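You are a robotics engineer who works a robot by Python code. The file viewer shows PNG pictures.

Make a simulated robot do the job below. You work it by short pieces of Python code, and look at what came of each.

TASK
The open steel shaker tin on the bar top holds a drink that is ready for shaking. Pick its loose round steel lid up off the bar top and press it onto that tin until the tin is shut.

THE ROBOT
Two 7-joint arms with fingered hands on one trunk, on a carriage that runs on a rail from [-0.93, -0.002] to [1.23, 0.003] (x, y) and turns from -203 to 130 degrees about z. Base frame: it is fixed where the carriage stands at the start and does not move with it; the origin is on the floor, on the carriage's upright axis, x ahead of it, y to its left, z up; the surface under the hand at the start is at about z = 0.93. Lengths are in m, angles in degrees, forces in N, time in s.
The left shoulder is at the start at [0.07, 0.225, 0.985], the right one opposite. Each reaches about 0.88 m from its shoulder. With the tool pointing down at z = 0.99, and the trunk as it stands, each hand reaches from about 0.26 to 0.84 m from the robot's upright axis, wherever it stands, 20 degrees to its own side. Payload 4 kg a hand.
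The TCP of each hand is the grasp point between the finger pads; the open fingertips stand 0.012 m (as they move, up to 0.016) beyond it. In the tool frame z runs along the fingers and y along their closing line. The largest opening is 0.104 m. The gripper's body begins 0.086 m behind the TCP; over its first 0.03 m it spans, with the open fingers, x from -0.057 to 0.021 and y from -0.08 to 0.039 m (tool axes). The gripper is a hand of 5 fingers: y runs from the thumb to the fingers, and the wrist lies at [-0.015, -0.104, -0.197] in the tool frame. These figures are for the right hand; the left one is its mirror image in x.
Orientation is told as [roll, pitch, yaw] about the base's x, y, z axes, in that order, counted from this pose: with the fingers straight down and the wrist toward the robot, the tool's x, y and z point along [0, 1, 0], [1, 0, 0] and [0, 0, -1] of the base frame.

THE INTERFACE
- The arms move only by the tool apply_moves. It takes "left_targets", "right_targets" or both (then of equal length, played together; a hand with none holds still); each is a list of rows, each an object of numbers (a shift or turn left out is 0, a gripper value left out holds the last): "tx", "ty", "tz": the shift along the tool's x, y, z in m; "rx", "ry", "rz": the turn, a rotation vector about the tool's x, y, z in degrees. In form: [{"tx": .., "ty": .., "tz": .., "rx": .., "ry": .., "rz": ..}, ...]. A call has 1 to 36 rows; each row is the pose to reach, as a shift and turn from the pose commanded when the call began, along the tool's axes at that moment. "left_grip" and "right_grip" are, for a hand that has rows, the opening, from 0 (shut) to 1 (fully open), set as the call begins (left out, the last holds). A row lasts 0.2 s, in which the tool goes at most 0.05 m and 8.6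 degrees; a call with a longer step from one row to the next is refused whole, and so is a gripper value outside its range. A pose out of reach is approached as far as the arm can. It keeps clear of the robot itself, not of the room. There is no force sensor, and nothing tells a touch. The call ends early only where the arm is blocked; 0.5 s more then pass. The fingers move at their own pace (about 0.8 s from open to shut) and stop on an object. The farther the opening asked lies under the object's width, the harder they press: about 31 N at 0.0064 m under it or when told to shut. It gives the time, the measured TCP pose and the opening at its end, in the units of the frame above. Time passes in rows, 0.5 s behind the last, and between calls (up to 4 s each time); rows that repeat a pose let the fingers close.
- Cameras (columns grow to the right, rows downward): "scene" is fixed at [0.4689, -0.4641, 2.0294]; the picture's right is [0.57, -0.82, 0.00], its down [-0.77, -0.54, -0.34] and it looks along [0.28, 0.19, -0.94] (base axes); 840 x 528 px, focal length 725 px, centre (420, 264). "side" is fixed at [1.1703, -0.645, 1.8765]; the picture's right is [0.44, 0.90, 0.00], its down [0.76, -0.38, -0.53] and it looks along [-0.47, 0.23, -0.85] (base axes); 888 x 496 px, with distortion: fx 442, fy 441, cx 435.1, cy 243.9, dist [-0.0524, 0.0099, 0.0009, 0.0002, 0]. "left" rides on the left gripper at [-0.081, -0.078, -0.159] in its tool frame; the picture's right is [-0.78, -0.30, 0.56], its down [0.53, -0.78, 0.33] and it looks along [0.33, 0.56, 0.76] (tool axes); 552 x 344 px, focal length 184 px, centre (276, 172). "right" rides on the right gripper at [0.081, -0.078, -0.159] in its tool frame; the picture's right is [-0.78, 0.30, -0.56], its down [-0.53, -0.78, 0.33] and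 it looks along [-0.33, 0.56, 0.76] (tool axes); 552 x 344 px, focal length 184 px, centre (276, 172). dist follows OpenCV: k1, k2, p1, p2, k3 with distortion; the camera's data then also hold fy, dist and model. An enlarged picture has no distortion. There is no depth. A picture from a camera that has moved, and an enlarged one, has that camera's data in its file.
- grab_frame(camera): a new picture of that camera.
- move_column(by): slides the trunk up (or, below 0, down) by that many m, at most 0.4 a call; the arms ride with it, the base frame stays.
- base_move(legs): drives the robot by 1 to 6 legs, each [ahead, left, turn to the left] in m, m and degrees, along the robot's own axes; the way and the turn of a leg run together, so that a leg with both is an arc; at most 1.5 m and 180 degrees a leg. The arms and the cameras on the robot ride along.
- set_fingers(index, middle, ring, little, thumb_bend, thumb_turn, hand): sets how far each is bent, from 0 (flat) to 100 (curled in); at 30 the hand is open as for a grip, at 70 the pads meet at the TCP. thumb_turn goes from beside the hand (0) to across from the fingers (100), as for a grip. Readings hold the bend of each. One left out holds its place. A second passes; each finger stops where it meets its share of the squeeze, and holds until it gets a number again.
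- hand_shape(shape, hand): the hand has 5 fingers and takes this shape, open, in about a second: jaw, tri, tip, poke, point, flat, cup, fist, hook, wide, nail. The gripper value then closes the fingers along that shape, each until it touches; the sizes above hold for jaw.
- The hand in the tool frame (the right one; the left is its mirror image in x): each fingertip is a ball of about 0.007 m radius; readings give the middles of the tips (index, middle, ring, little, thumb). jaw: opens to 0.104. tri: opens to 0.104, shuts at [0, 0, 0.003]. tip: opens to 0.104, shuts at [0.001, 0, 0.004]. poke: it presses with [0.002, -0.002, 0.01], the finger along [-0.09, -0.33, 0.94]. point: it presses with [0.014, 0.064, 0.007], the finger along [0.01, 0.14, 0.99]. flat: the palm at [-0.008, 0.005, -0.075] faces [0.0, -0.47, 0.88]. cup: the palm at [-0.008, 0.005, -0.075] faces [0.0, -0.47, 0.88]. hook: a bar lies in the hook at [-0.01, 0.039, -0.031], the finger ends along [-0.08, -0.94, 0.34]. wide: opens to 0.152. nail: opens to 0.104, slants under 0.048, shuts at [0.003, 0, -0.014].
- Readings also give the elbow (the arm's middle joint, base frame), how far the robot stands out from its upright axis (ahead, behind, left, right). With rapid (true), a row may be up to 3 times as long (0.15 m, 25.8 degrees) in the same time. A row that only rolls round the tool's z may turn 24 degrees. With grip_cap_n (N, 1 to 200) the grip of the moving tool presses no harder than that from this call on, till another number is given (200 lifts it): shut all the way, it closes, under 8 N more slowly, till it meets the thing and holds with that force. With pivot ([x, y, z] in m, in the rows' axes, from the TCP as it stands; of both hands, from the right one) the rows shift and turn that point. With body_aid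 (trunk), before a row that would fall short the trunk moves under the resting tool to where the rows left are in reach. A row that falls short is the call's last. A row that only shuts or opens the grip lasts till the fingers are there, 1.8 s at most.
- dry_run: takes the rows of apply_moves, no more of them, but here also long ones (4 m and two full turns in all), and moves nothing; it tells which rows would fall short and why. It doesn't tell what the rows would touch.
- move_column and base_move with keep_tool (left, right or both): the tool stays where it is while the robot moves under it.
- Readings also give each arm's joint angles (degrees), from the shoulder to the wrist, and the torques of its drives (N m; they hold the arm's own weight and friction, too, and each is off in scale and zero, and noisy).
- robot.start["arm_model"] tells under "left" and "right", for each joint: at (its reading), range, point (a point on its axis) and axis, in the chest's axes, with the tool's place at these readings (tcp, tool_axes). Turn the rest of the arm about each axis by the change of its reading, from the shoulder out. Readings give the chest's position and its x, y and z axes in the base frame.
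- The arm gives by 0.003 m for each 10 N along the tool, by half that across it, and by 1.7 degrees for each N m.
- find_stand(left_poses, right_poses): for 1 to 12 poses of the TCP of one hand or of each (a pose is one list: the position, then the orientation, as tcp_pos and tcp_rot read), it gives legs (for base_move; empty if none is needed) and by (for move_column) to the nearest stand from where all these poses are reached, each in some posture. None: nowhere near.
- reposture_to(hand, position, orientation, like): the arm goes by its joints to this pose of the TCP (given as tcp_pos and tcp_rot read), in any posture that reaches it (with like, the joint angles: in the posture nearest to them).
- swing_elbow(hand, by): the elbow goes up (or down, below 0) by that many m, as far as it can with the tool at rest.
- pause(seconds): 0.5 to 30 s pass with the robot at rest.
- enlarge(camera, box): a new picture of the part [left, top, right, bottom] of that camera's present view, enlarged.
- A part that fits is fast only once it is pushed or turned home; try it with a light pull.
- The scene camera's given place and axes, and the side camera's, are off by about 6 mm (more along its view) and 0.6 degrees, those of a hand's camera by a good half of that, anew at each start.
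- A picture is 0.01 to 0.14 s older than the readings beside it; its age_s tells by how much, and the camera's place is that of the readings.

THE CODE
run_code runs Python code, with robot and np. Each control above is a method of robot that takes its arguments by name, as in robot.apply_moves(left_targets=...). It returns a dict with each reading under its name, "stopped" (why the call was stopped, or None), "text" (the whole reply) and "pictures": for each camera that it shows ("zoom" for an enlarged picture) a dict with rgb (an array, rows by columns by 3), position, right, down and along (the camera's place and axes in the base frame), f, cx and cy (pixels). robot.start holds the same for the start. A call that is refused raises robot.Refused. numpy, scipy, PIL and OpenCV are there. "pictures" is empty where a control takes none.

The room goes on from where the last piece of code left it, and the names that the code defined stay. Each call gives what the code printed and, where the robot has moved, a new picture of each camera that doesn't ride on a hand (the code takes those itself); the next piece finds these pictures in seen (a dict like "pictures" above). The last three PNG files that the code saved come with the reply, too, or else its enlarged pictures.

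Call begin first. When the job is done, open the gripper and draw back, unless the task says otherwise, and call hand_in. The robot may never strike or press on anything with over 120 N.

Request:
begin()

```text
The code runs in /workdir/runs/start0.
time_s: 0.0
left_tcp_pos: [0.4462, -0.0683, 1.2381]
left_tcp_rot: [-0.1, -0.1, 0.0]
left_width: 0.1037
left_shape: jaw
left_bend: [30.0, 30.0, 30.0, 30.0, 30.0, 97.0]
left_fingertips: [[-0.0059, 0.0578, 0.003], [0.0112, 0.0591, 0.0045], [0.0285, 0.0603, -0.0001], [0.0432, 0.0562, -0.0188], [-0.0003, -0.0587, 0.0022]]
left_joint angles: [139.7, -1.1, -72.6, 58.4, -87.7, 111.1, -118.2]
left_joint torques: [12.32, 5.11, 5.78, -4.41, -0.55, -0.45, -0.03]
left_elbow: [0.2856, 0.2013, 1.2469]
right_tcp_pos: [0.3043, -0.3963, 1.2993]
right_tcp_rot: [0.0, 0.0, 0.0]
right_width: 0.1037
right_shape: jaw
right_bend: [30.0, 30.0, 30.0, 30.0, 30.0, 97.0]
right_fingertips: [[0.0056, 0.0578, 0.0034], [-0.0115, 0.0589, 0.0041], [-0.0278, 0.059, -0.0002], [-0.0427, 0.0568, -0.0188], [-0.0002, -0.0588, 0.0017]]
right_joint angles: [16.3, 137.8, 31.9, 71.2, 131.9, -104.7, 9.2]
right_joint torques: [2.21, 8.86, 3.2, -3.11, -0.2, 0.79, 0.04]
right_elbow: [0.0132, -0.4467, 1.2383]
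trunk travel left (down, up): [-0.48, 0.46]
robot x, y, heading: [-0.0022, -0.0011, -0.2]
stands out: [1.45, 1.15, 0.284, 0.522]
chest position: [0.0007, 0.0007, 0.9851]
chest axes: [[1.0, 0.0, 0.0], [0.0, 1.0, 0.0], [0.0, 0.0, 1.0]]
at 0 s; pictures: scene, side
```

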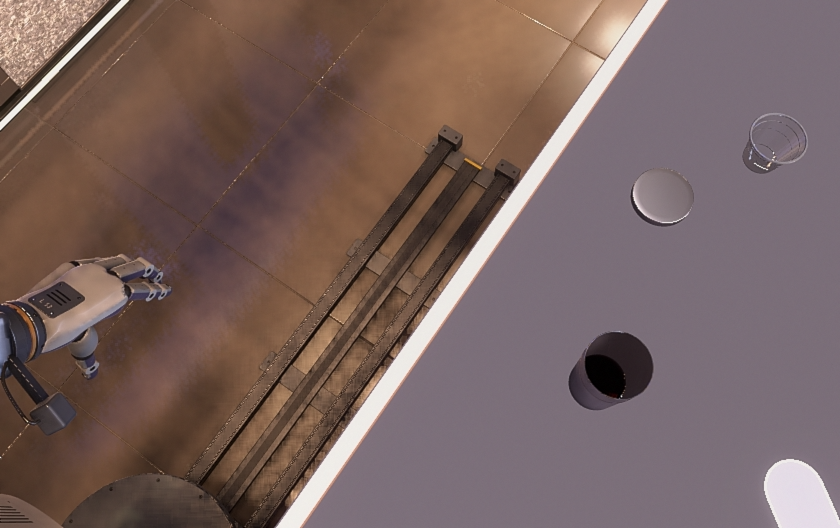

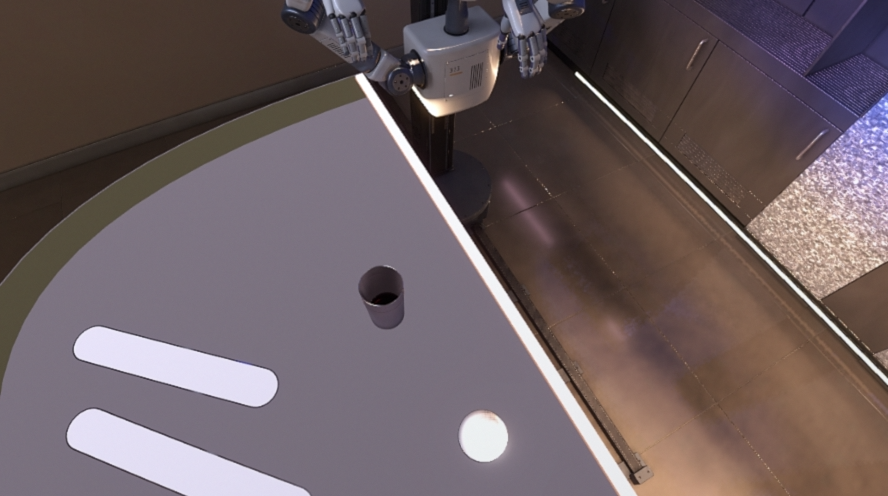

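```python
print(robot.start.keys())
print(robot.start['arm_model'])
for k,v in robot.start['pictures'].items():
    print(k,{a:b for a,b in v.items() if a!='rgb'})
from PIL import Image
Z={}
for nm,cam,box in [('sc_tin','scene',[550,310,680,425]),('sc_lid','scene',[610,150,720,245]),('sd_tin','side',[335,250,435,340]),('sd_lid','side',[440,395,530,480])]:
    r=robot.enlarge(camera=cam,box=box)
    Z[nm]=r['pictures']['zoom']
    print(nm,{a:b for a,b in Z[nm].items() if a!='rgb'},Z[nm]['rgb'].shape)
for n in ['sc_tin','sc_lid','sd_tin']:
    Image.fromarray(Z[n]['rgb']).save(n+'.png')
```

```text
dict_keys(['stopped', 'text', 'time_s', 'left_tcp_pos', 'left_tcp_rot', 'left_width', 'left_shape', 'left_bend', 'left_fingertips', 'left_joint angles', 'left_joint torques', 'left_elbow', 'right_tcp_pos', 'right_tcp_rot', 'right_width', 'right_shape', 'right_bend', 'right_fingertips', 'right_joint angles', 'right_joint torques', 'right_elbow', 'trunk travel left (down, up)', 'robot x, y, heading', 'stands out', 'chest position', 'chest axes', 'pictures', 'arm_model'])
{'left': {'at': [139.73, -1.06, -72.61, 58.37, -87.74, 111.13, -118.19], 'range': [[-66.0, 170.0], [-23.0, 147.0], [-147.0, 147.0], [2.0, 144.0], [-164.0, 164.0], [-115.0, 115.0], [-172.0, 172.0]], 'point': [[0.07, 0.155, 0.0], [0.07, 0.225, 0.0], [0.1359, 0.2231, 0.0778], [0.2849, 0.1996, 0.263], [0.3123, 0.1251, 0.3307], [0.3416, -0.0537, 0.4511], [0.3747, -0.0537, 0.4072]], 'axis': [[0.0, -1.0, 0.0], [-0.763, 0.0, 0.6463], [-0.6462, 0.0184, -0.7629], [0.7246, -0.2988, -0.621], [-0.135, 0.8221, -0.5531], [0.7039, 0.4725, 0.5304], [-0.6018, 0.0, 0.7986]], 'slides': [False, False, False, False, False, False, False], 'tcp': [0.4461, -0.0687, 0.2539], 'tool_axes': [[-0.0001, 1.0, 0.0], [1.0, 0.0001, 0.0], [0.0, 0.0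, -1.0]]}, 'right': {'at': [16.34, 137.83, 31.89, 71.23, 131.93, -104.7, 9.21], 'range': [[-66.0, 170.0], [-23.0, 147.0], [-147.0, 147.0], [2.0, 144.0], [-164.0, 164.0], [-115.0, 115.0], [-172.0, 172.0]], 'point': [[0.07, -0.155, 0.0], [0.07, -0.225, 0.0], [0.0487, -0.2935, 0.0725], [0.0134, -0.4454, 0.2534], [0.0673, -0.4448, 0.3427], [0.1999, -0.4111, 0.5119], [0.233, -0.4111, 0.4679]], 'axis': [[0.0, -1.0, 0.0], [-0.9596, 0.0, -0.2814], [-0.2086, -0.6713, 0.7112], [-0.6673, 0.6293, 0.3983], [0.6098, 0.1547, 0.7773], [0.1278, -0.9871, 0.0962], [0.6018, 0.0001, -0.7986]], 'slides': [False, False, False, False, False, False, False], 'tcp': [0.3044, -0.3961, 0.3146], 'tool_axes': [[0.0, 1.0, 0.0001], [1.0, 0.0, 0.0], [0.0, 0.0001, -1.0]]}}
scene {'position': array([ 0.4689, -0.4641,  2.0294]), 'right': array([ 0.5683, -0.8228,  0.    ]), 'down': array([-0.7748, -0.5351, -0.3367]), 'along': array([ 0.2771,  0.1913, -0.9416]), 'f': 725.3, 'cx': 420.0, 'cy': 264.0, 'age_s': 0.034}
right {'position': array([ 0.2264, -0.3148,  1.4583]), 'right': array([ 0.2967, -0.7754,  0.5575]), 'down': array([-0.7764, -0.5358, -0.332 ]), 'along': array([ 0.5561, -0.3343, -0.7609]), 'f': 184.4, 'cx': 276.0, 'cy': 172.0, 'age_s': 0.024}
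left {'position': array([ 0.3677, -0.1498,  1.3966]), 'right': array([-0.2954, -0.7762, -0.557 ]), 'down': array([-0.7763,  0.5348, -0.3335]), 'along': array([ 0.5568,  0.3339, -0.7606]), 'f': 184.4, 'cx': 276.0, 'cy': 172.0, 'age_s': 0.023}
side {'position': array([ 1.1703, -0.645 ,  1.8765]), 'right': array([0.4425, 0.8968, 0.    ]), 'down': array([ 0.7614, -0.3756, -0.5284]), 'along': array([-0.4739,  0.2338, -0.849 ]), 'f': 442.0, 'cx': 435.1, 'cy': 243.9, 'fy': 441.0, 'dist': array([-0.0524,  0.0099,  0.0009,  0.0002,  0.    ]), 'model': 'radial', 'age_s': 0.029}
sc_tin {'position': array([ 0.4689, -0.4641,  2.0294]), 'right': array([ 0.5683, -0.8228,  0.    ]), 'down': array([-0.7748, -0.5351, -0.3367]), 'along': array([ 0.2771,  0.1913, -0.9416]), 'f': 3330.2, 'cx': -475.3, 'cy': -211.2, 'age_s': 0.034} (528, 840, 3)
sc_lid {'position': array([ 0.4689, -0.4641,  2.0294]), 'right': array([ 0.5683, -0.8228,  0.    ]), 'down': array([-0.7748, -0.5351, -0.3367]), 'along': array([ 0.2771,  0.1913, -0.9416]), 'f': 4031.3, 'cx': -941.7, 'cy': 633.6, 'age_s': 0.034} (528, 840, 3)
sd_tin {'position': array([ 1.1703, -0.645 ,  1.8765]), 'right': array([0.4425, 0.8968, 0.    ]), 'down': array([ 0.7614, -0.3756, -0.5284]), 'along': array([-0.4739,  0.2338, -0.849 ]), 'f': 2431.7, 'cx': 720.9, 'cy': -34.0, 'age_s': 0.029} (498, 888, 3)
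sd_lid {'position': array([ 1.1703, -0.645 ,  1.8765]), 'right': array([0.4425, 0.8968, 0.    ]), 'down': array([ 0.7614, -0.3756, -0.5284]), 'along': array([-0.4739,  0.2338, -0.849 ]), 'f': 2501.1, 'cx': 157.3, 'cy': -861.5, 'age_s': 0.029} (498, 888, 3)
at 0 s; pictures: sc_tin.png, sc_lid.png, sd_tin.png
```

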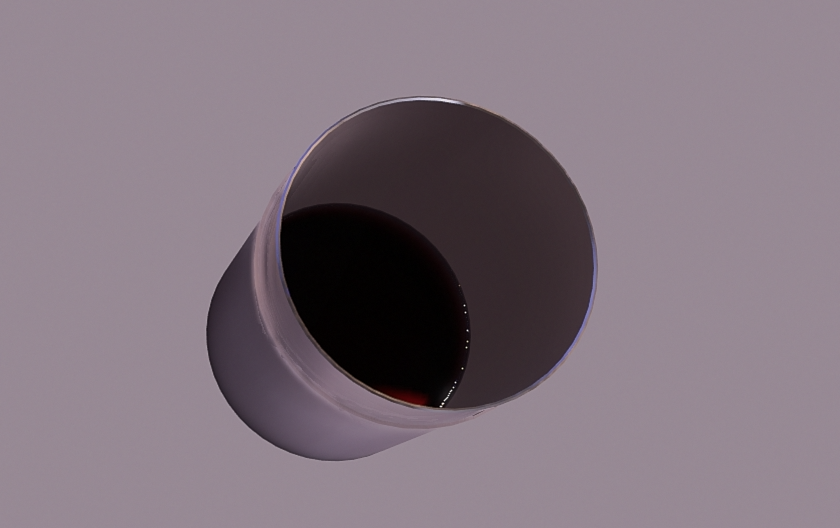

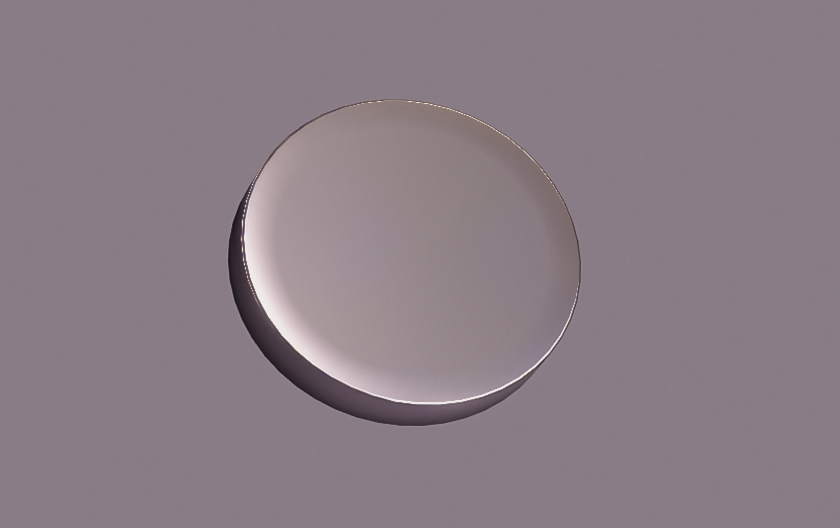

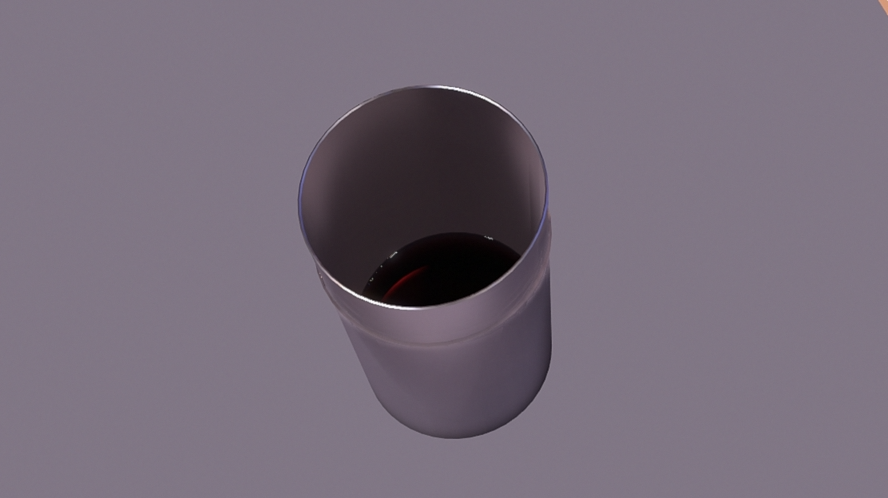

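```python
Image.fromarray(Z['sd_lid']['rgb']).save('sd_lid.png')
Image.fromarray(robot.start['pictures']['left']['rgb']).save('l.png')
Image.fromarray(robot.start['pictures']['right']['rgb']).save('r.png')
```

```text
at 0 s; pictures: sd_lid.png, l.png, r.png
```

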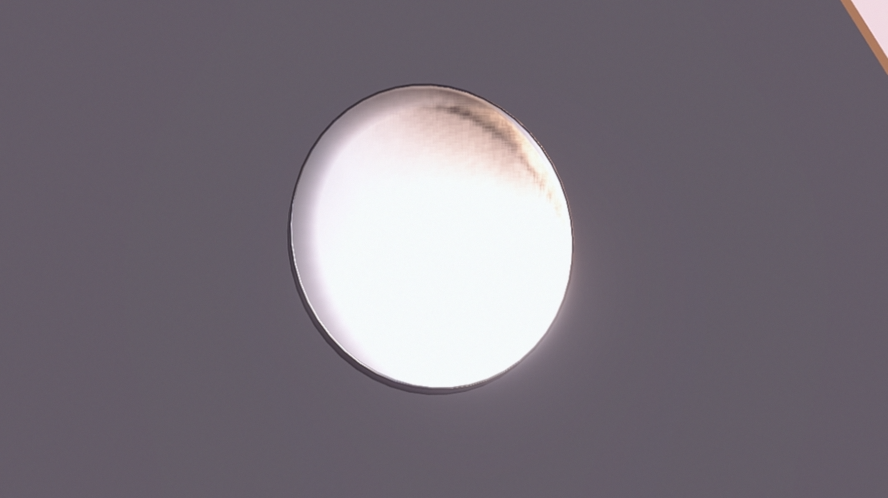

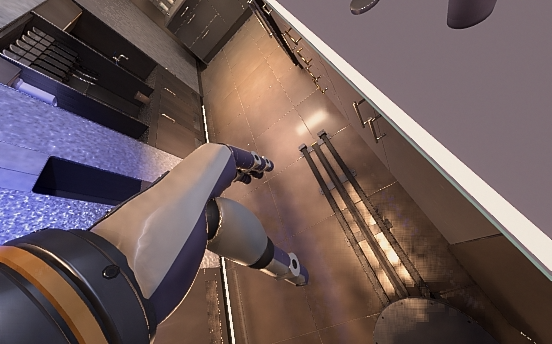

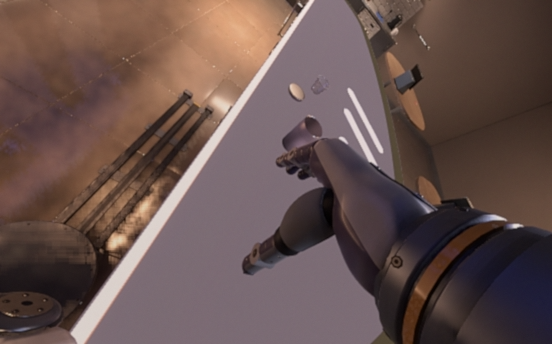

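```python
import cv2
from scipy.optimize import least_squares
from scipy import ndimage as ndi
def ray(c,u,v):
    d=c['along']+c['right']*(u-c['cx'])/c['f']+c['down']*(v-c['cy'])/c.get('fy',c['f'])
    return d/np.linalg.norm(d)
def onz(c,u,v,z):
    d=ray(c,u,v); t=(z-c['position'][2])/d[2]; return c['position']+t*d
def proj(c,P):
    P=np.atleast_2d(P)-c['position']
    z=P@c['along']
    return np.stack([c['cx']+c['f']*(P@c['right'])/z,c['cy']+c.get('fy',c['f'])*(P@c['down'])/z],1)
def circ(c,pts,z):
    P=np.array([onz(c,u,v,z)[:2] for u,v in pts])
    r=least_squares(lambda p:np.linalg.norm(P-p[:2],axis=1)-p[2],[*P.mean(0),0.04])
    return r.x,np.abs(r.fun).max()
pts={'sc_tin':[(420,96),(597,265),(450,410),(278,240),(300,160),(360,107),(520,122),(575,190),(570,350),(520,393),(380,396),(310,337)],
'sd_tin':[(430,86),(548,185),(415,309),(298,205),(320,138),(370,98),(500,107),(535,145),(530,245),(480,291),(350,291),(312,254)],
'sc_lid':[(392,99),(580,265),(430,404),(243,237),(270,156),(325,113),(480,120),(550,180),(555,345),(500,390),(340,380),(275,322)],
'sd_lid':[(420,84),(573,243),(440,388),(290,232),(313,146),(360,99),(500,107),(550,164),(555,315),(505,369),(360,361),(310,305)]}
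for z in [1.04,1.06,1.08,1.09,1.1,1.12]:
    print(z,[np.round(circ(Z[n],pts[n],z)[0],4) for n in ['sc_tin','sd_tin']],[np.round(circ(Z[n],pts[n],z)[1],4) for n in ['sc_tin','sd_tin']])
for z in [0.92,0.93,0.94,0.95,0.96,0.97]:
    print(z,[np.round(circ(Z[n],pts[n],z)[0],4) for n in ['sc_lid','sd_lid']],[np.round(circ(Z[n],pts[n],z)[1],4) for n in ['sc_lid','sd_lid']])
```

```text
1.04 [array([ 0.7947, -0.5723,  0.0479]), array([ 0.7449, -0.5626,  0.0474])] [np.float64(0.0011), np.float64(0.0007)]
1.06 [array([ 0.7881, -0.5701,  0.0469]), array([ 0.7551, -0.5646,  0.0463])] [np.float64(0.001), np.float64(0.0007)]
1.08 [array([ 0.7816, -0.5679,  0.046 ]), array([ 0.7652, -0.5666,  0.0452])] [np.float64(0.001), np.float64(0.0007)]
1.09 [array([ 0.7783, -0.5668,  0.0455]), array([ 0.7703, -0.5676,  0.0446])] [np.float64(0.001), np.float64(0.0007)]
1.1 [array([ 0.775 , -0.5657,  0.045 ]), array([ 0.7754, -0.5686,  0.044 ])] [np.float64(0.001), np.float64(0.0007)]
1.12 [array([ 0.7684, -0.5635,  0.044 ]), array([ 0.7856, -0.5705,  0.0429])] [np.float64(0.001), np.float64(0.0007)]
0.92 [array([ 1.1298, -0.5055,  0.0506]), array([ 1.088 , -0.4963,  0.0498])] [np.float64(0.0005), np.float64(0.0005)]
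0.93 [array([ 1.1238, -0.5051,  0.0501]), array([ 1.0888, -0.4979,  0.0493])] [np.float64(0.0005), np.float64(0.0004)]
0.94 [array([ 1.1179, -0.5047,  0.0496]), array([ 1.0897, -0.4994,  0.0487])] [np.float64(0.0005), np.float64(0.0004)]
0.95 [array([ 1.1119, -0.5044,  0.0492]), array([ 1.0905, -0.501 ,  0.0482])] [np.float64(0.0005), np.float64(0.0004)]
0.96 [array([ 1.106 , -0.504 ,  0.0487]), array([ 1.0914, -0.5025,  0.0477])] [np.float64(0.0005), np.float64(0.0004)]
0.97 [array([ 1.1   , -0.5036,  0.0483]), array([ 1.0923, -0.5041,  0.0472])] [np.float64(0.0005), np.float64(0.0004)]
at 0 s; pictures: none, as the robot has not moved
```

```python
from scipy.spatial.transform import Rotation as Rot
sc=robot.start['pictures']['scene']; sd=robot.start['pictures']['side']
for uv in [(275,527),(645,0),(300,527),(667,0),(795,490),(762,160)]:
    print(uv,onz(sc,*uv,0.95).round(3))
for uv in [(250,385),(95,345),(90,435)]:
    print(uv,onz(sd,*uv,0.95).round(3))
bot={'sc_tin':[(206,335),(220,390),(260,437),(335,461),(385,451)],'sd_tin':[(385,400),(410,426),(455,438),(500,427),(535,397),(551,355)]}
for z in [0.92,0.93,0.94,0.95,0.96,0.97]:
    print(z,[np.round(circ(Z[n],bot[n],z)[0],4) for n in bot])
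R0=np.array([[0,1,0],[1,0,0],[0,0,-1.]]).T
def Rm(rpy): return Rot.from_euler('xyz',rpy,degrees=True).as_matrix()@R0
def rpy(R): return Rot.from_matrix(R@R0.T).as_euler('xyz',degrees=True)
r=robot.find_stand(left_poses=[[1.095,-0.504,0.96,0,0,-90],[0.775,-0.567,1.1,0,0,-90],[0.775,-0.567,1.2,0,0,-90]])
print(r['text'])
```

```text
(275, 527) [ 0.35 -0.3   0.95]
(645, 0) [ 1.438 -0.292  0.95 ]
(300, 527) [ 0.37  -0.329  0.95 ]
(667, 0) [ 1.461 -0.325  0.95 ]
(795, 490) [ 0.809 -0.878  0.95 ]
(762, 160) [ 1.262 -0.609  0.95 ]
(250, 385) [ 0.792 -0.883  0.95 ]
(95, 345) [ 0.559 -1.163  0.95 ]
(90, 435) [ 0.75  -1.186  0.95 ]
0.92 [array([ 0.7863, -0.5701,  0.0399]), array([ 0.7604, -0.5646,  0.0375])]
0.93 [array([ 0.7834, -0.5692,  0.0396]), array([ 0.7647, -0.5655,  0.0371])]
0.94 [array([ 0.7805, -0.5682,  0.0392]), array([ 0.7689, -0.5663,  0.0367])]
0.95 [array([ 0.7777, -0.5673,  0.0389]), array([ 0.7732, -0.5672,  0.0364])]
0.96 [array([ 0.7748, -0.5663,  0.0385]), array([ 0.7775, -0.568 ,  0.036 ])]
0.97 [array([ 0.772 , -0.5654,  0.0381]), array([ 0.7818, -0.5688,  0.0356])]
legs: [[0.5226, 0.0013, 0.0], [0.0, 0.0, -90.0]]
by: 0.1
at 0 s; pictures: scene, side
```

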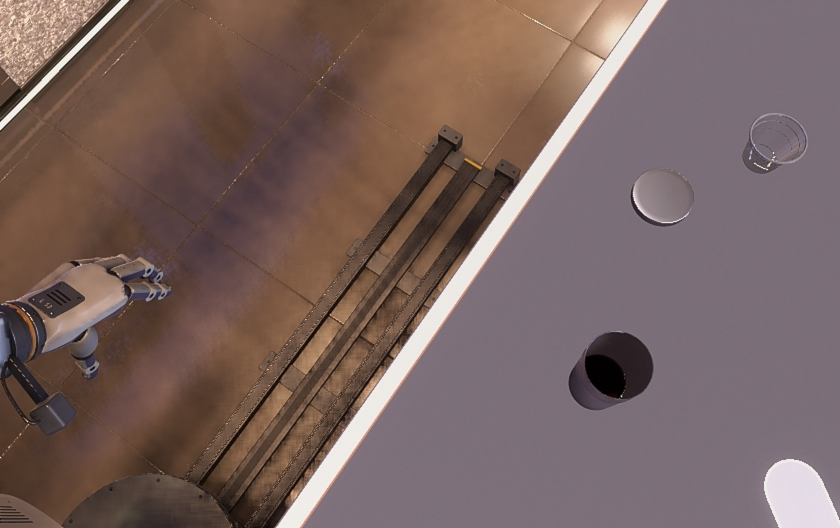

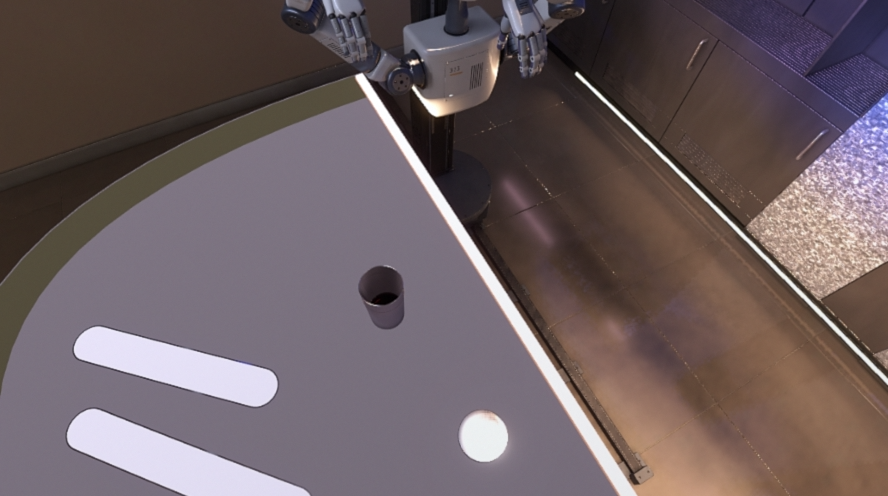

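```python
def show(r,keys=None):
    for k in keys or ['stopped','time_s','left_tcp_pos','left_tcp_rot','left_width','left_joint angles','left_elbow','right_tcp_pos','right_tcp_rot','right_width','right_joint angles','right_elbow','robot x, y, heading','chest position']:
        print(k,':',r.get(k))
r=robot.move_column(by=0.22); show(r,['stopped','chest position'])
r=robot.base_move(legs=[[0.8,0,0],[0,0,-90]]); show(r)
last=r
```

```text
stopped : None
chest position : [0.0004, 0.001, 1.2056]
stopped : None
time_s : 11.3
left_tcp_pos : [0.7356, -0.4443, 1.4569]
left_tcp_rot : [-0.1, -0.1, -89.6]
left_width : 0.1037
left_joint angles : [139.7, -1.1, -72.5, 58.4, -87.8, 111.2, -118.2]
left_elbow : [1.0022, -0.2802, 1.465]
right_tcp_pos : [0.4056, -0.3061, 1.5189]
right_tcp_rot : [0.0, 0.0, -89.5]
right_width : 0.1037
right_joint angles : [16.4, 137.9, 31.8, 71.2, 132.0, -104.6, 9.2]
right_elbow : [0.3529, -0.0149, 1.4569]
robot x, y, heading : [0.7997, 0.0018, -89.5]
chest position : [0.7981, 0.0027, 1.2042]
at 11 s; pictures: scene, side
```

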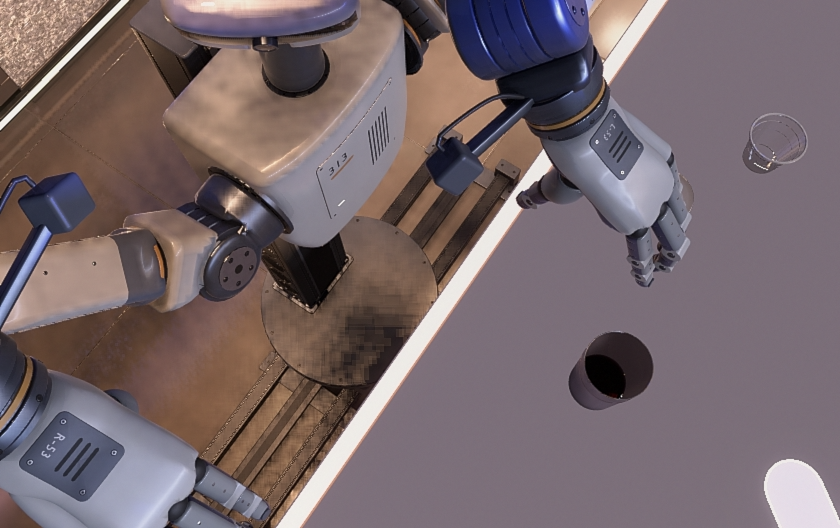

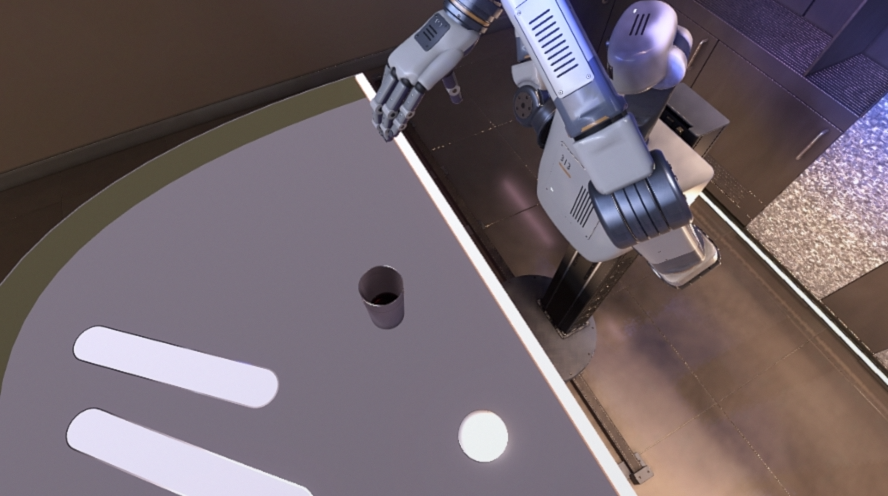

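```python
CMD={}
def sync(r,h):
    CMD[h]=(np.array(r[h+'_tcp_pos'],float),Rm(r[h+'_tcp_rot']))
sync(last,'left'); sync(last,'right')
def mkrows(h,wps,step=0.03,astep=6,hold=0):
    p0,Rs=CMD[h]; rows=[]; pa,Ra=p0,Rs
    for p,R in wps:
        p=np.array(p,float); R=Ra if R is None else (Rm(R) if np.ndim(R)==1 else R)
        rv=Rot.from_matrix(Ra.T@R).as_rotvec()
        n=max(1,int(np.ceil(max(np.linalg.norm(p-pa)/step,np.degrees(np.linalg.norm(rv))/astep)-1e-6)))
        for i in range(1,n+1):
            pi=pa+(p-pa)*i/n; Ri=Ra@Rot.from_rotvec(rv*i/n).as_matrix()
            t=Rs.T@(pi-p0); w=Rot.from_matrix(Rs.T@Ri).as_rotvec(degrees=True)
            rows.append(dict(zip(['tx','ty','tz','rx','ry','rz'],map(float,[*t,*w]))))
        pa,Ra=p,R
    rows+= [rows[-1]]*hold
    return rows,(pa,Ra)
def dry(h,wps,**k):
    rows,_=mkrows(h,wps,**k); r=robot.dry_run(**{h+'_targets':rows}); print(r['text']); return r
def go(h,p,R=None,step=0.03,astep=6,hold=0,grip=None,wps=None,**kw):
    global last
    rows,end=mkrows(h,wps or [(p,R)],step,astep,hold)
    a={h+'_targets':rows}
    if grip is not None: a[h+'_grip']=grip
    r=robot.apply_moves(**a,**kw); last=r
    CMD[h]=end
    print(h,'cmd',end[0].round(4),rpy(end[1]).round(1),'meas',r[h+'_tcp_pos'],r[h+'_tcp_rot'],'w',r[h+'_width'],'stop',r['stopped'])
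    if r['stopped']: print(r['text']); sync(r,h)
    return r
dry('left',[([0.95,-0.5,1.35],[0,0,-90]),([1.095,-0.504,1.12],[0,0,-90]),([1.095,-0.504,0.96],[0,0,-90]),([1.095,-0.504,1.2],[0,0,-90]),([0.775,-0.567,1.2],[0,0,-90]),([0.775,-0.567,1.08],[0,0,-90])],step=0.05)
```

```text
every row is in reach
left fingertips at the last pose, as now bent (base frame): [[0.768, -0.625, 1.078], [0.785, -0.625, 1.077], [0.802, -0.626, 1.081], [0.817, -0.623, 1.1], [0.774, -0.508, 1.079]]
at 11 s; pictures: scene, side
```

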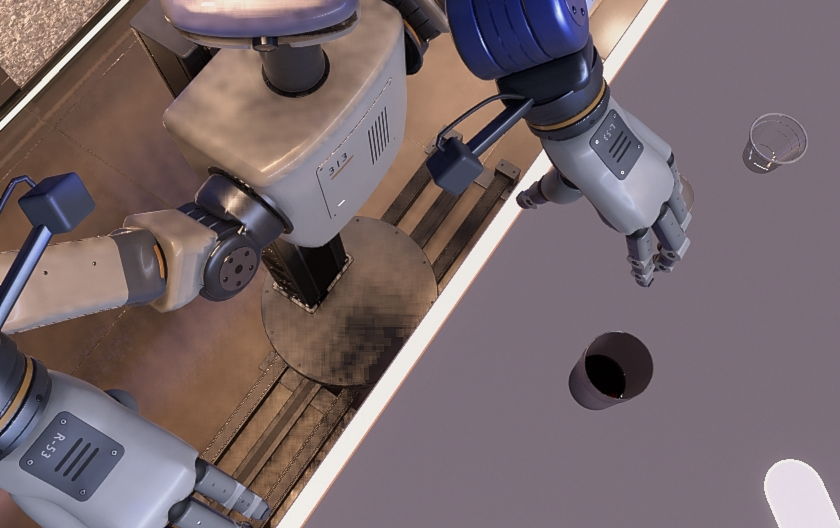

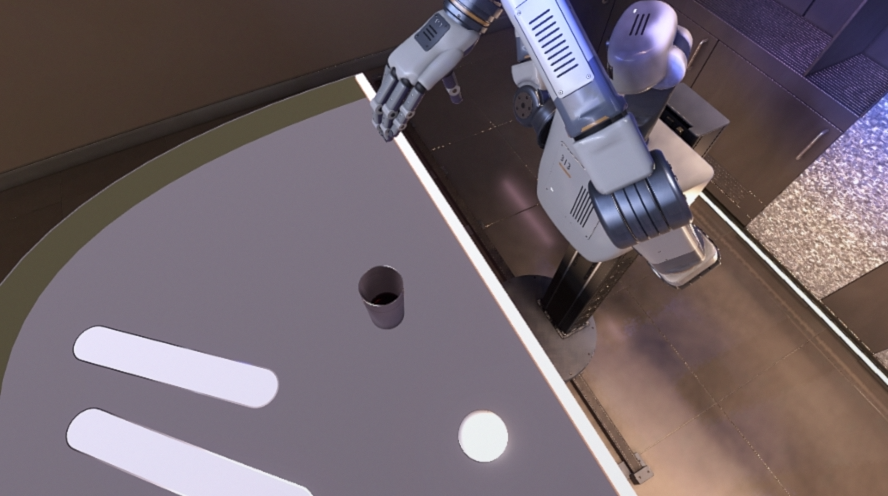

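```python
go('left',[0.80,-0.55,1.22],[0,0,-90],hold=1)
show(last)
def grab(cam,name=None,scale=2):
    r=robot.grab_frame(camera=cam); c=r['pictures'][cam]
    if name:
        im=Image.fromarray(c['rgb']); im.resize((im.width*scale,im.height*scale),Image.LANCZOS).save(name+'.png')
    return c
c=grab('left','l'); c2=grab('right','r')
```

```text
left cmd [ 0.8  -0.55  1.22] [  0.   0. -90.] meas [0.7983, -0.5494, 1.2202] [-0.1, 0.1, -90.0] w 0.1037 stop None
stopped : None
time_s : 13.6
left_tcp_pos : [0.7983, -0.5494, 1.2202]
left_tcp_rot : [-0.1, 0.1, -90.0]
left_width : 0.1037
left_joint angles : [122.5, 18.4, -94.1, 93.2, -94.4, 84.5, -105.3]
left_elbow : [1.1165, -0.3411, 1.3788]
right_tcp_pos : [0.4051, -0.3057, 1.5188]
right_tcp_rot : [0.0, 0.0, -89.5]
right_width : 0.1037
right_joint angles : [16.3, 138.0, 31.8, 71.1, 132.0, -104.7, 9.1]
right_elbow : [0.3559, -0.0146, 1.4601]
robot x, y, heading : [0.7997, 0.0018, -89.5]
chest position : [0.7977, 0.003, 1.2039]
at 14 s; pictures: scene, side, l.png, r.png
```

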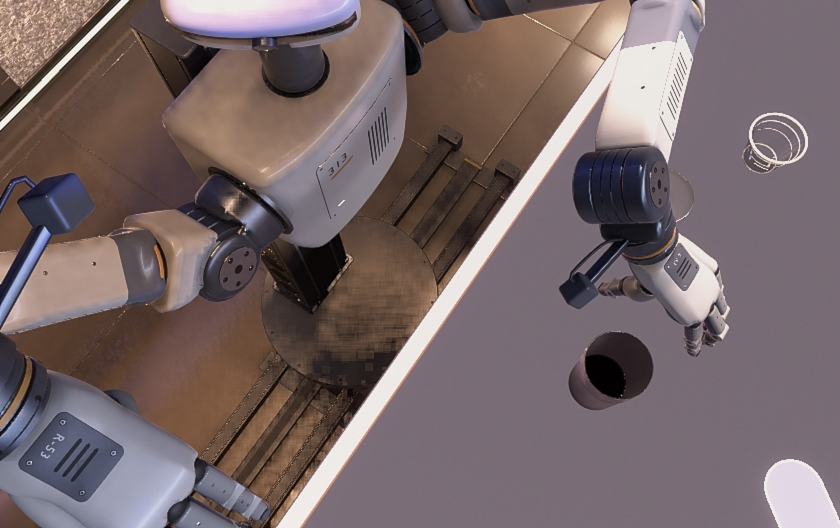

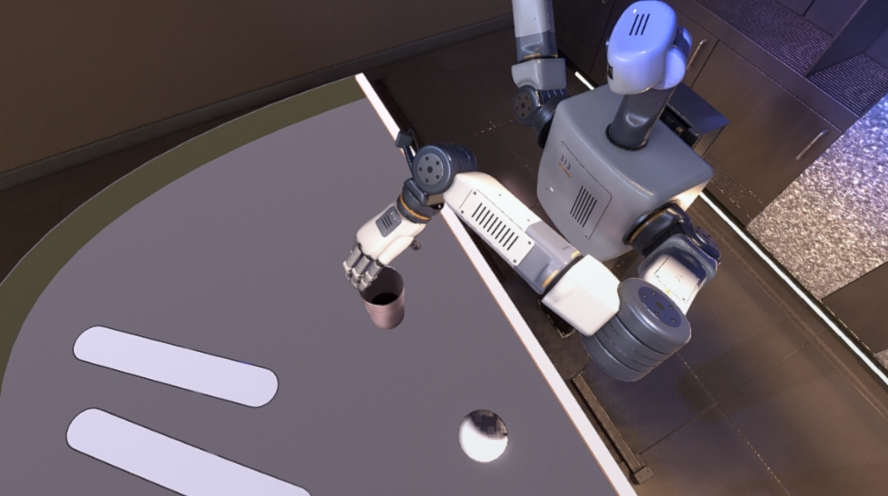

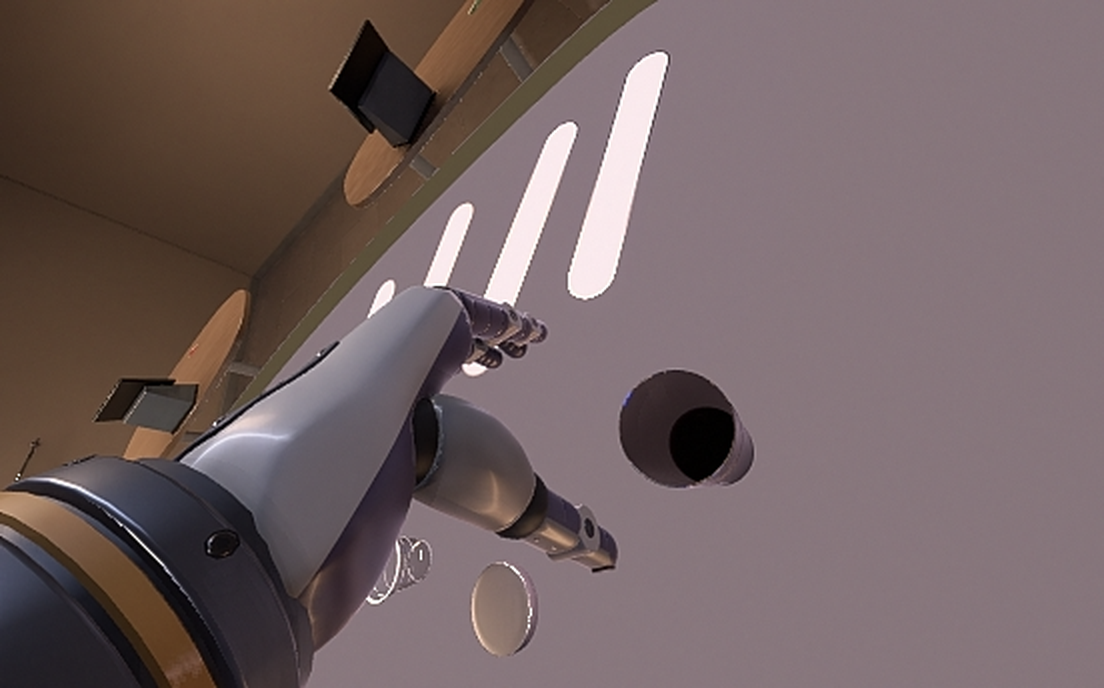

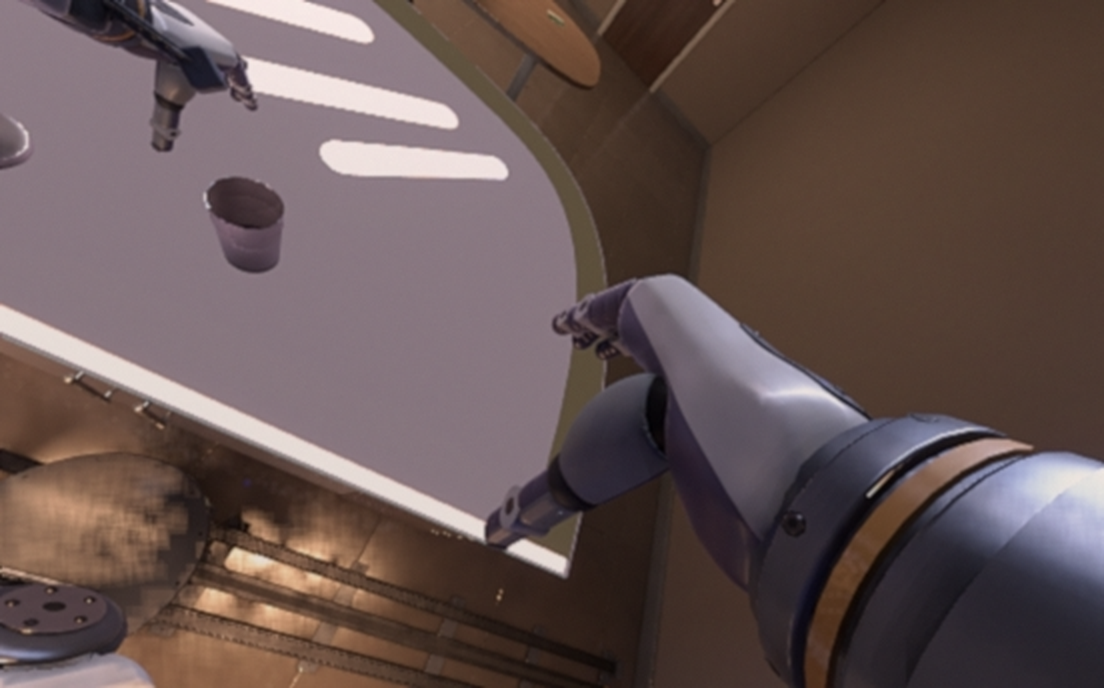

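```python
def ring(c,r,n=72,a0=0,a1=360):
    a=np.radians(np.linspace(a0,a1,n,endpoint=(a1-a0)<360)); return np.stack([c[0]+r*np.cos(a),c[1]+r*np.sin(a),np.full(n,c[2])],1)
def projd(c,P):
    if 'dist' not in c: return proj(c,P)
    P=np.atleast_2d(P)-c['position']; z=P@c['along']; x=P@c['right']/z; y=P@c['down']/z
    k1,k2,p1,p2,k3=c['dist']; r2=x*x+y*y; s=1+k1*r2+k2*r2*r2
    return np.stack([c['cx']+c['f']*(x*s+2*p1*x*y+p2*(r2+2*x*x)),c['cy']+c['fy']*(y*s+p1*(r2+2*y*y)+2*p2*x*y)],1)
def zoomat(cam,P,margin=1.25):
    r=robot.grab_frame(camera=cam); c=r['pictures'][cam]
    uv=projd(c,P); lo=uv.min(0); hi=uv.max(0); m=(lo+hi)/2; h=(hi-lo)/2*margin
    H,W=c['rgb'].shape[:2]
    box=[int(max(0,m[0]-h[0])),int(max(0,m[1]-h[1])),int(min(W,m[0]+h[0]+1)),int(min(H,m[1]+h[1]+1))]
    z=robot.enlarge(camera=cam,box=box)['pictures']['zoom']
    z['cam']=cam
    if cam in('left','right'):
        z['tp']=np.array(last[cam+'_tcp_pos']); z['tR']=Rm(last[cam+'_tcp_rot'])
    return z
TIN=np.array([0.775,-0.567,1.095]); LID=np.array([1.095,-0.504,0.965])
def ztin(cam): return zoomat(cam,np.vstack([ring(TIN,0.046),ring(TIN-[0,0,0.15],0.04)]),1.15)
def zlid(cam): return zoomat(cam,np.vstack([ring(LID,0.05),ring(LID-[0,0,0.02],0.05)]))
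def mosaic(names,fn,cols=2,src=None):
    ims=[(src or Z)[n]['rgb'] if isinstance(n,str) else n for n in names]
    H=max(i.shape[0] for i in ims); W=max(i.shape[1] for i in ims); rows=(len(ims)+cols-1)//cols
    M=np.zeros((rows*H,cols*W,3),np.uint8)
    for k,i in enumerate(ims): M[k//cols*H:k//cols*H+i.shape[0],k%cols*W:k%cols*W+i.shape[1]]=i
    Image.fromarray(M).save(fn)
Z['t1']=ztin('left'); Z['l1']=zlid('left')
go('left',[0.70,-0.46,1.16],[0,0,-70],hold=1)
Z['t2']=ztin('left'); grab('left','l')
go('left',None,wps=[([0.75,-0.46,1.2],None),([0.95,-0.48,1.17],[0,0,-130])],hold=1)
Z['t3']=ztin('left'); Z['l3']=zlid('left'); grab('left','l2')
mosaic(['t1','l1','t2','t3','l3'],'m.png')
```

```text
left cmd [ 0.7  -0.46  1.16] [  0.   0. -70.] meas [0.699, -0.4615, 1.16] [0.0, 0.0, -70.1] w 0.1037 stop None
left cmd [ 0.95 -0.48  1.17] [   0.    0. -130.] meas [0.9476, -0.4792, 1.1728] [-0.1, -0.1, -129.9] w 0.1037 stop None
at 19 s; pictures: scene, side, l.png, l2.png, m.png
```

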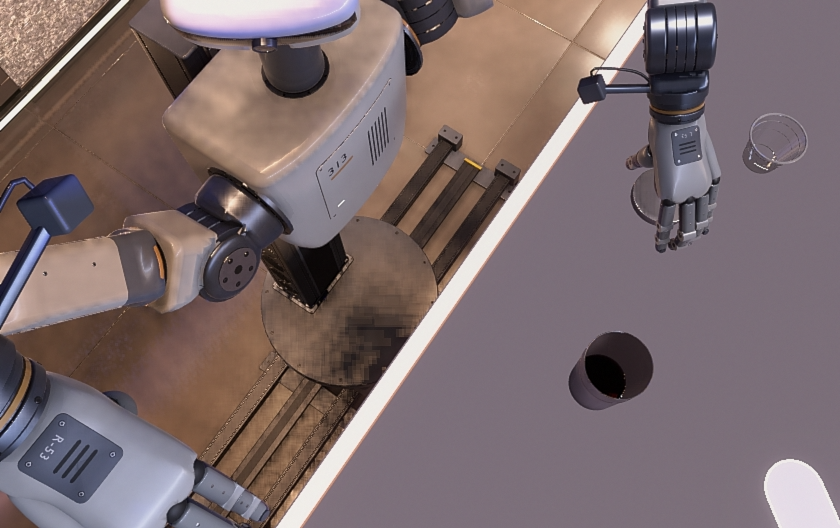

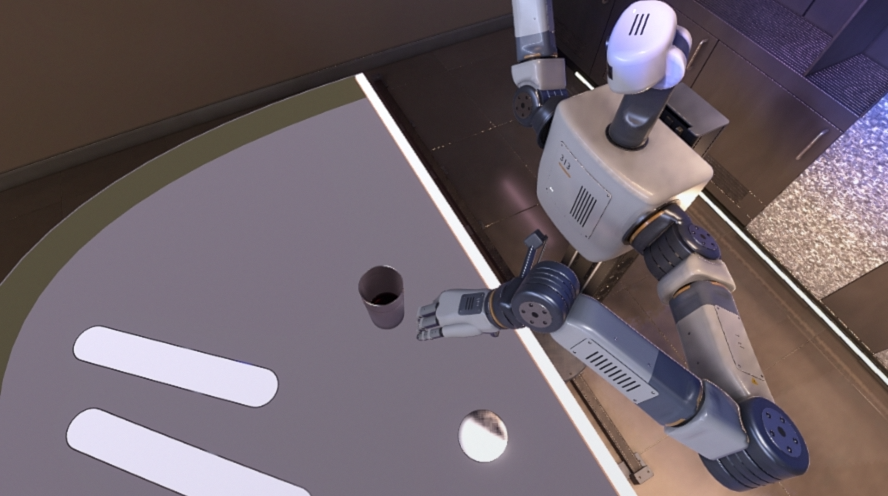

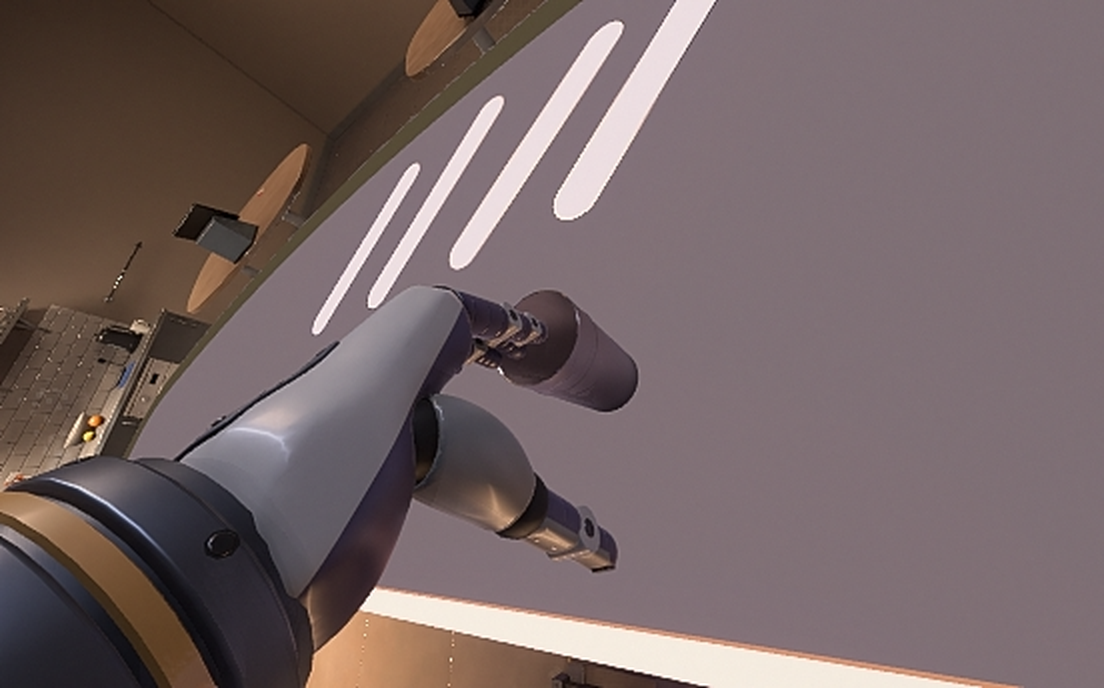

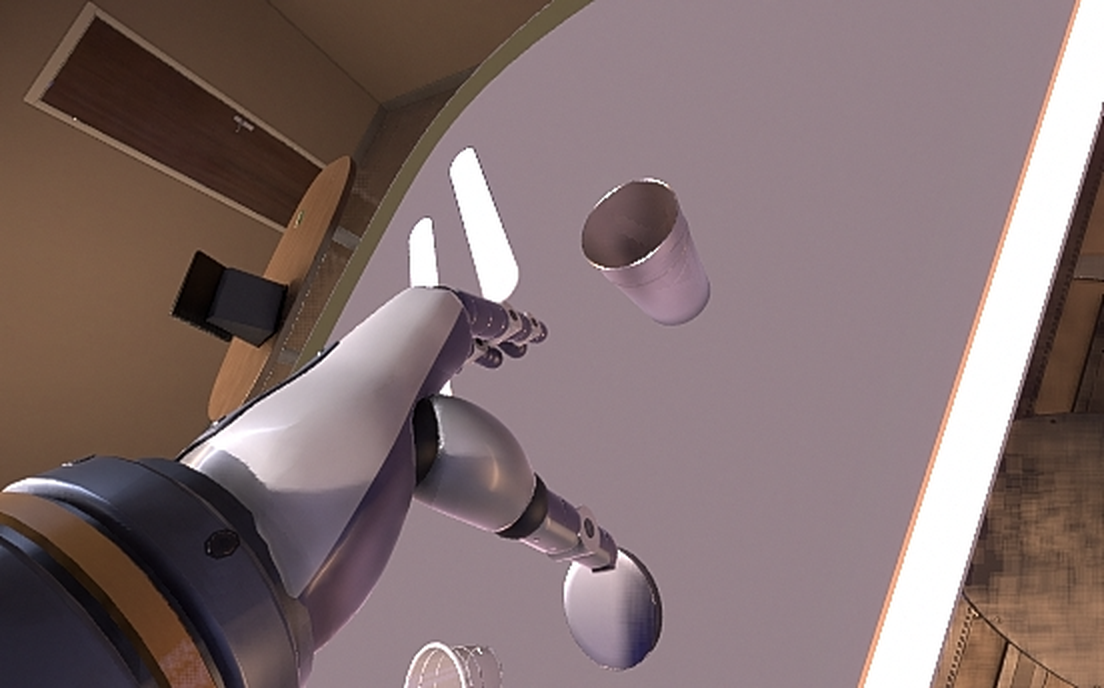

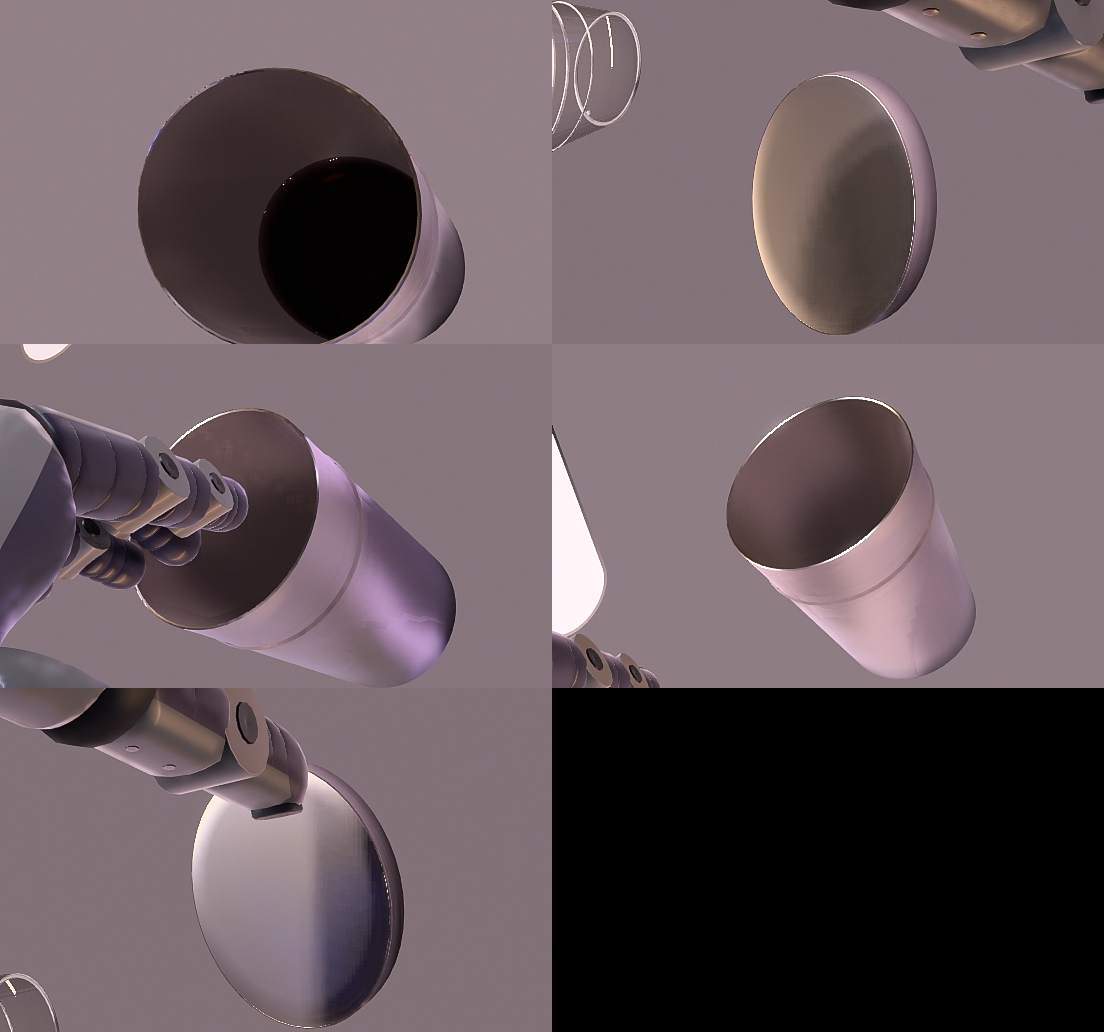

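```python
go('left',[1.11,-0.50,1.10],[0,0,-90],hold=2)
Z['l4']=zlid('left'); grab('left','l')
go('left',[1.09,-0.49,1.04],[0,0,-70],hold=2)
Z['l5']=zlid('left')
go('left',[1.06,-0.47,1.04],[0,0,-120],hold=2)
Z['l6']=zlid('left'); grab('left','l2')
mosaic(['l4','l5','l6'],'m.png')
```

```text
left cmd [ 1.11 -0.5   1.1 ] [  0.   0. -90.] meas [1.1081, -0.5, 1.1022] [-0.2, 0.2, -90.1] w 0.1037 stop None
left cmd [ 1.09 -0.49  1.04] [  0.   0. -70.] meas [1.0902, -0.4883, 1.0415] [-0.1, -0.1, -69.7] w 0.1037 stop None
left cmd [ 1.06 -0.47  1.04] [   0.    0. -120.] meas [1.0581, -0.4682, 1.0414] [0.2, 0.1, -119.7] w 0.1037 stop None
at 24 s; pictures: scene, side, l.png, l2.png, m.png
```

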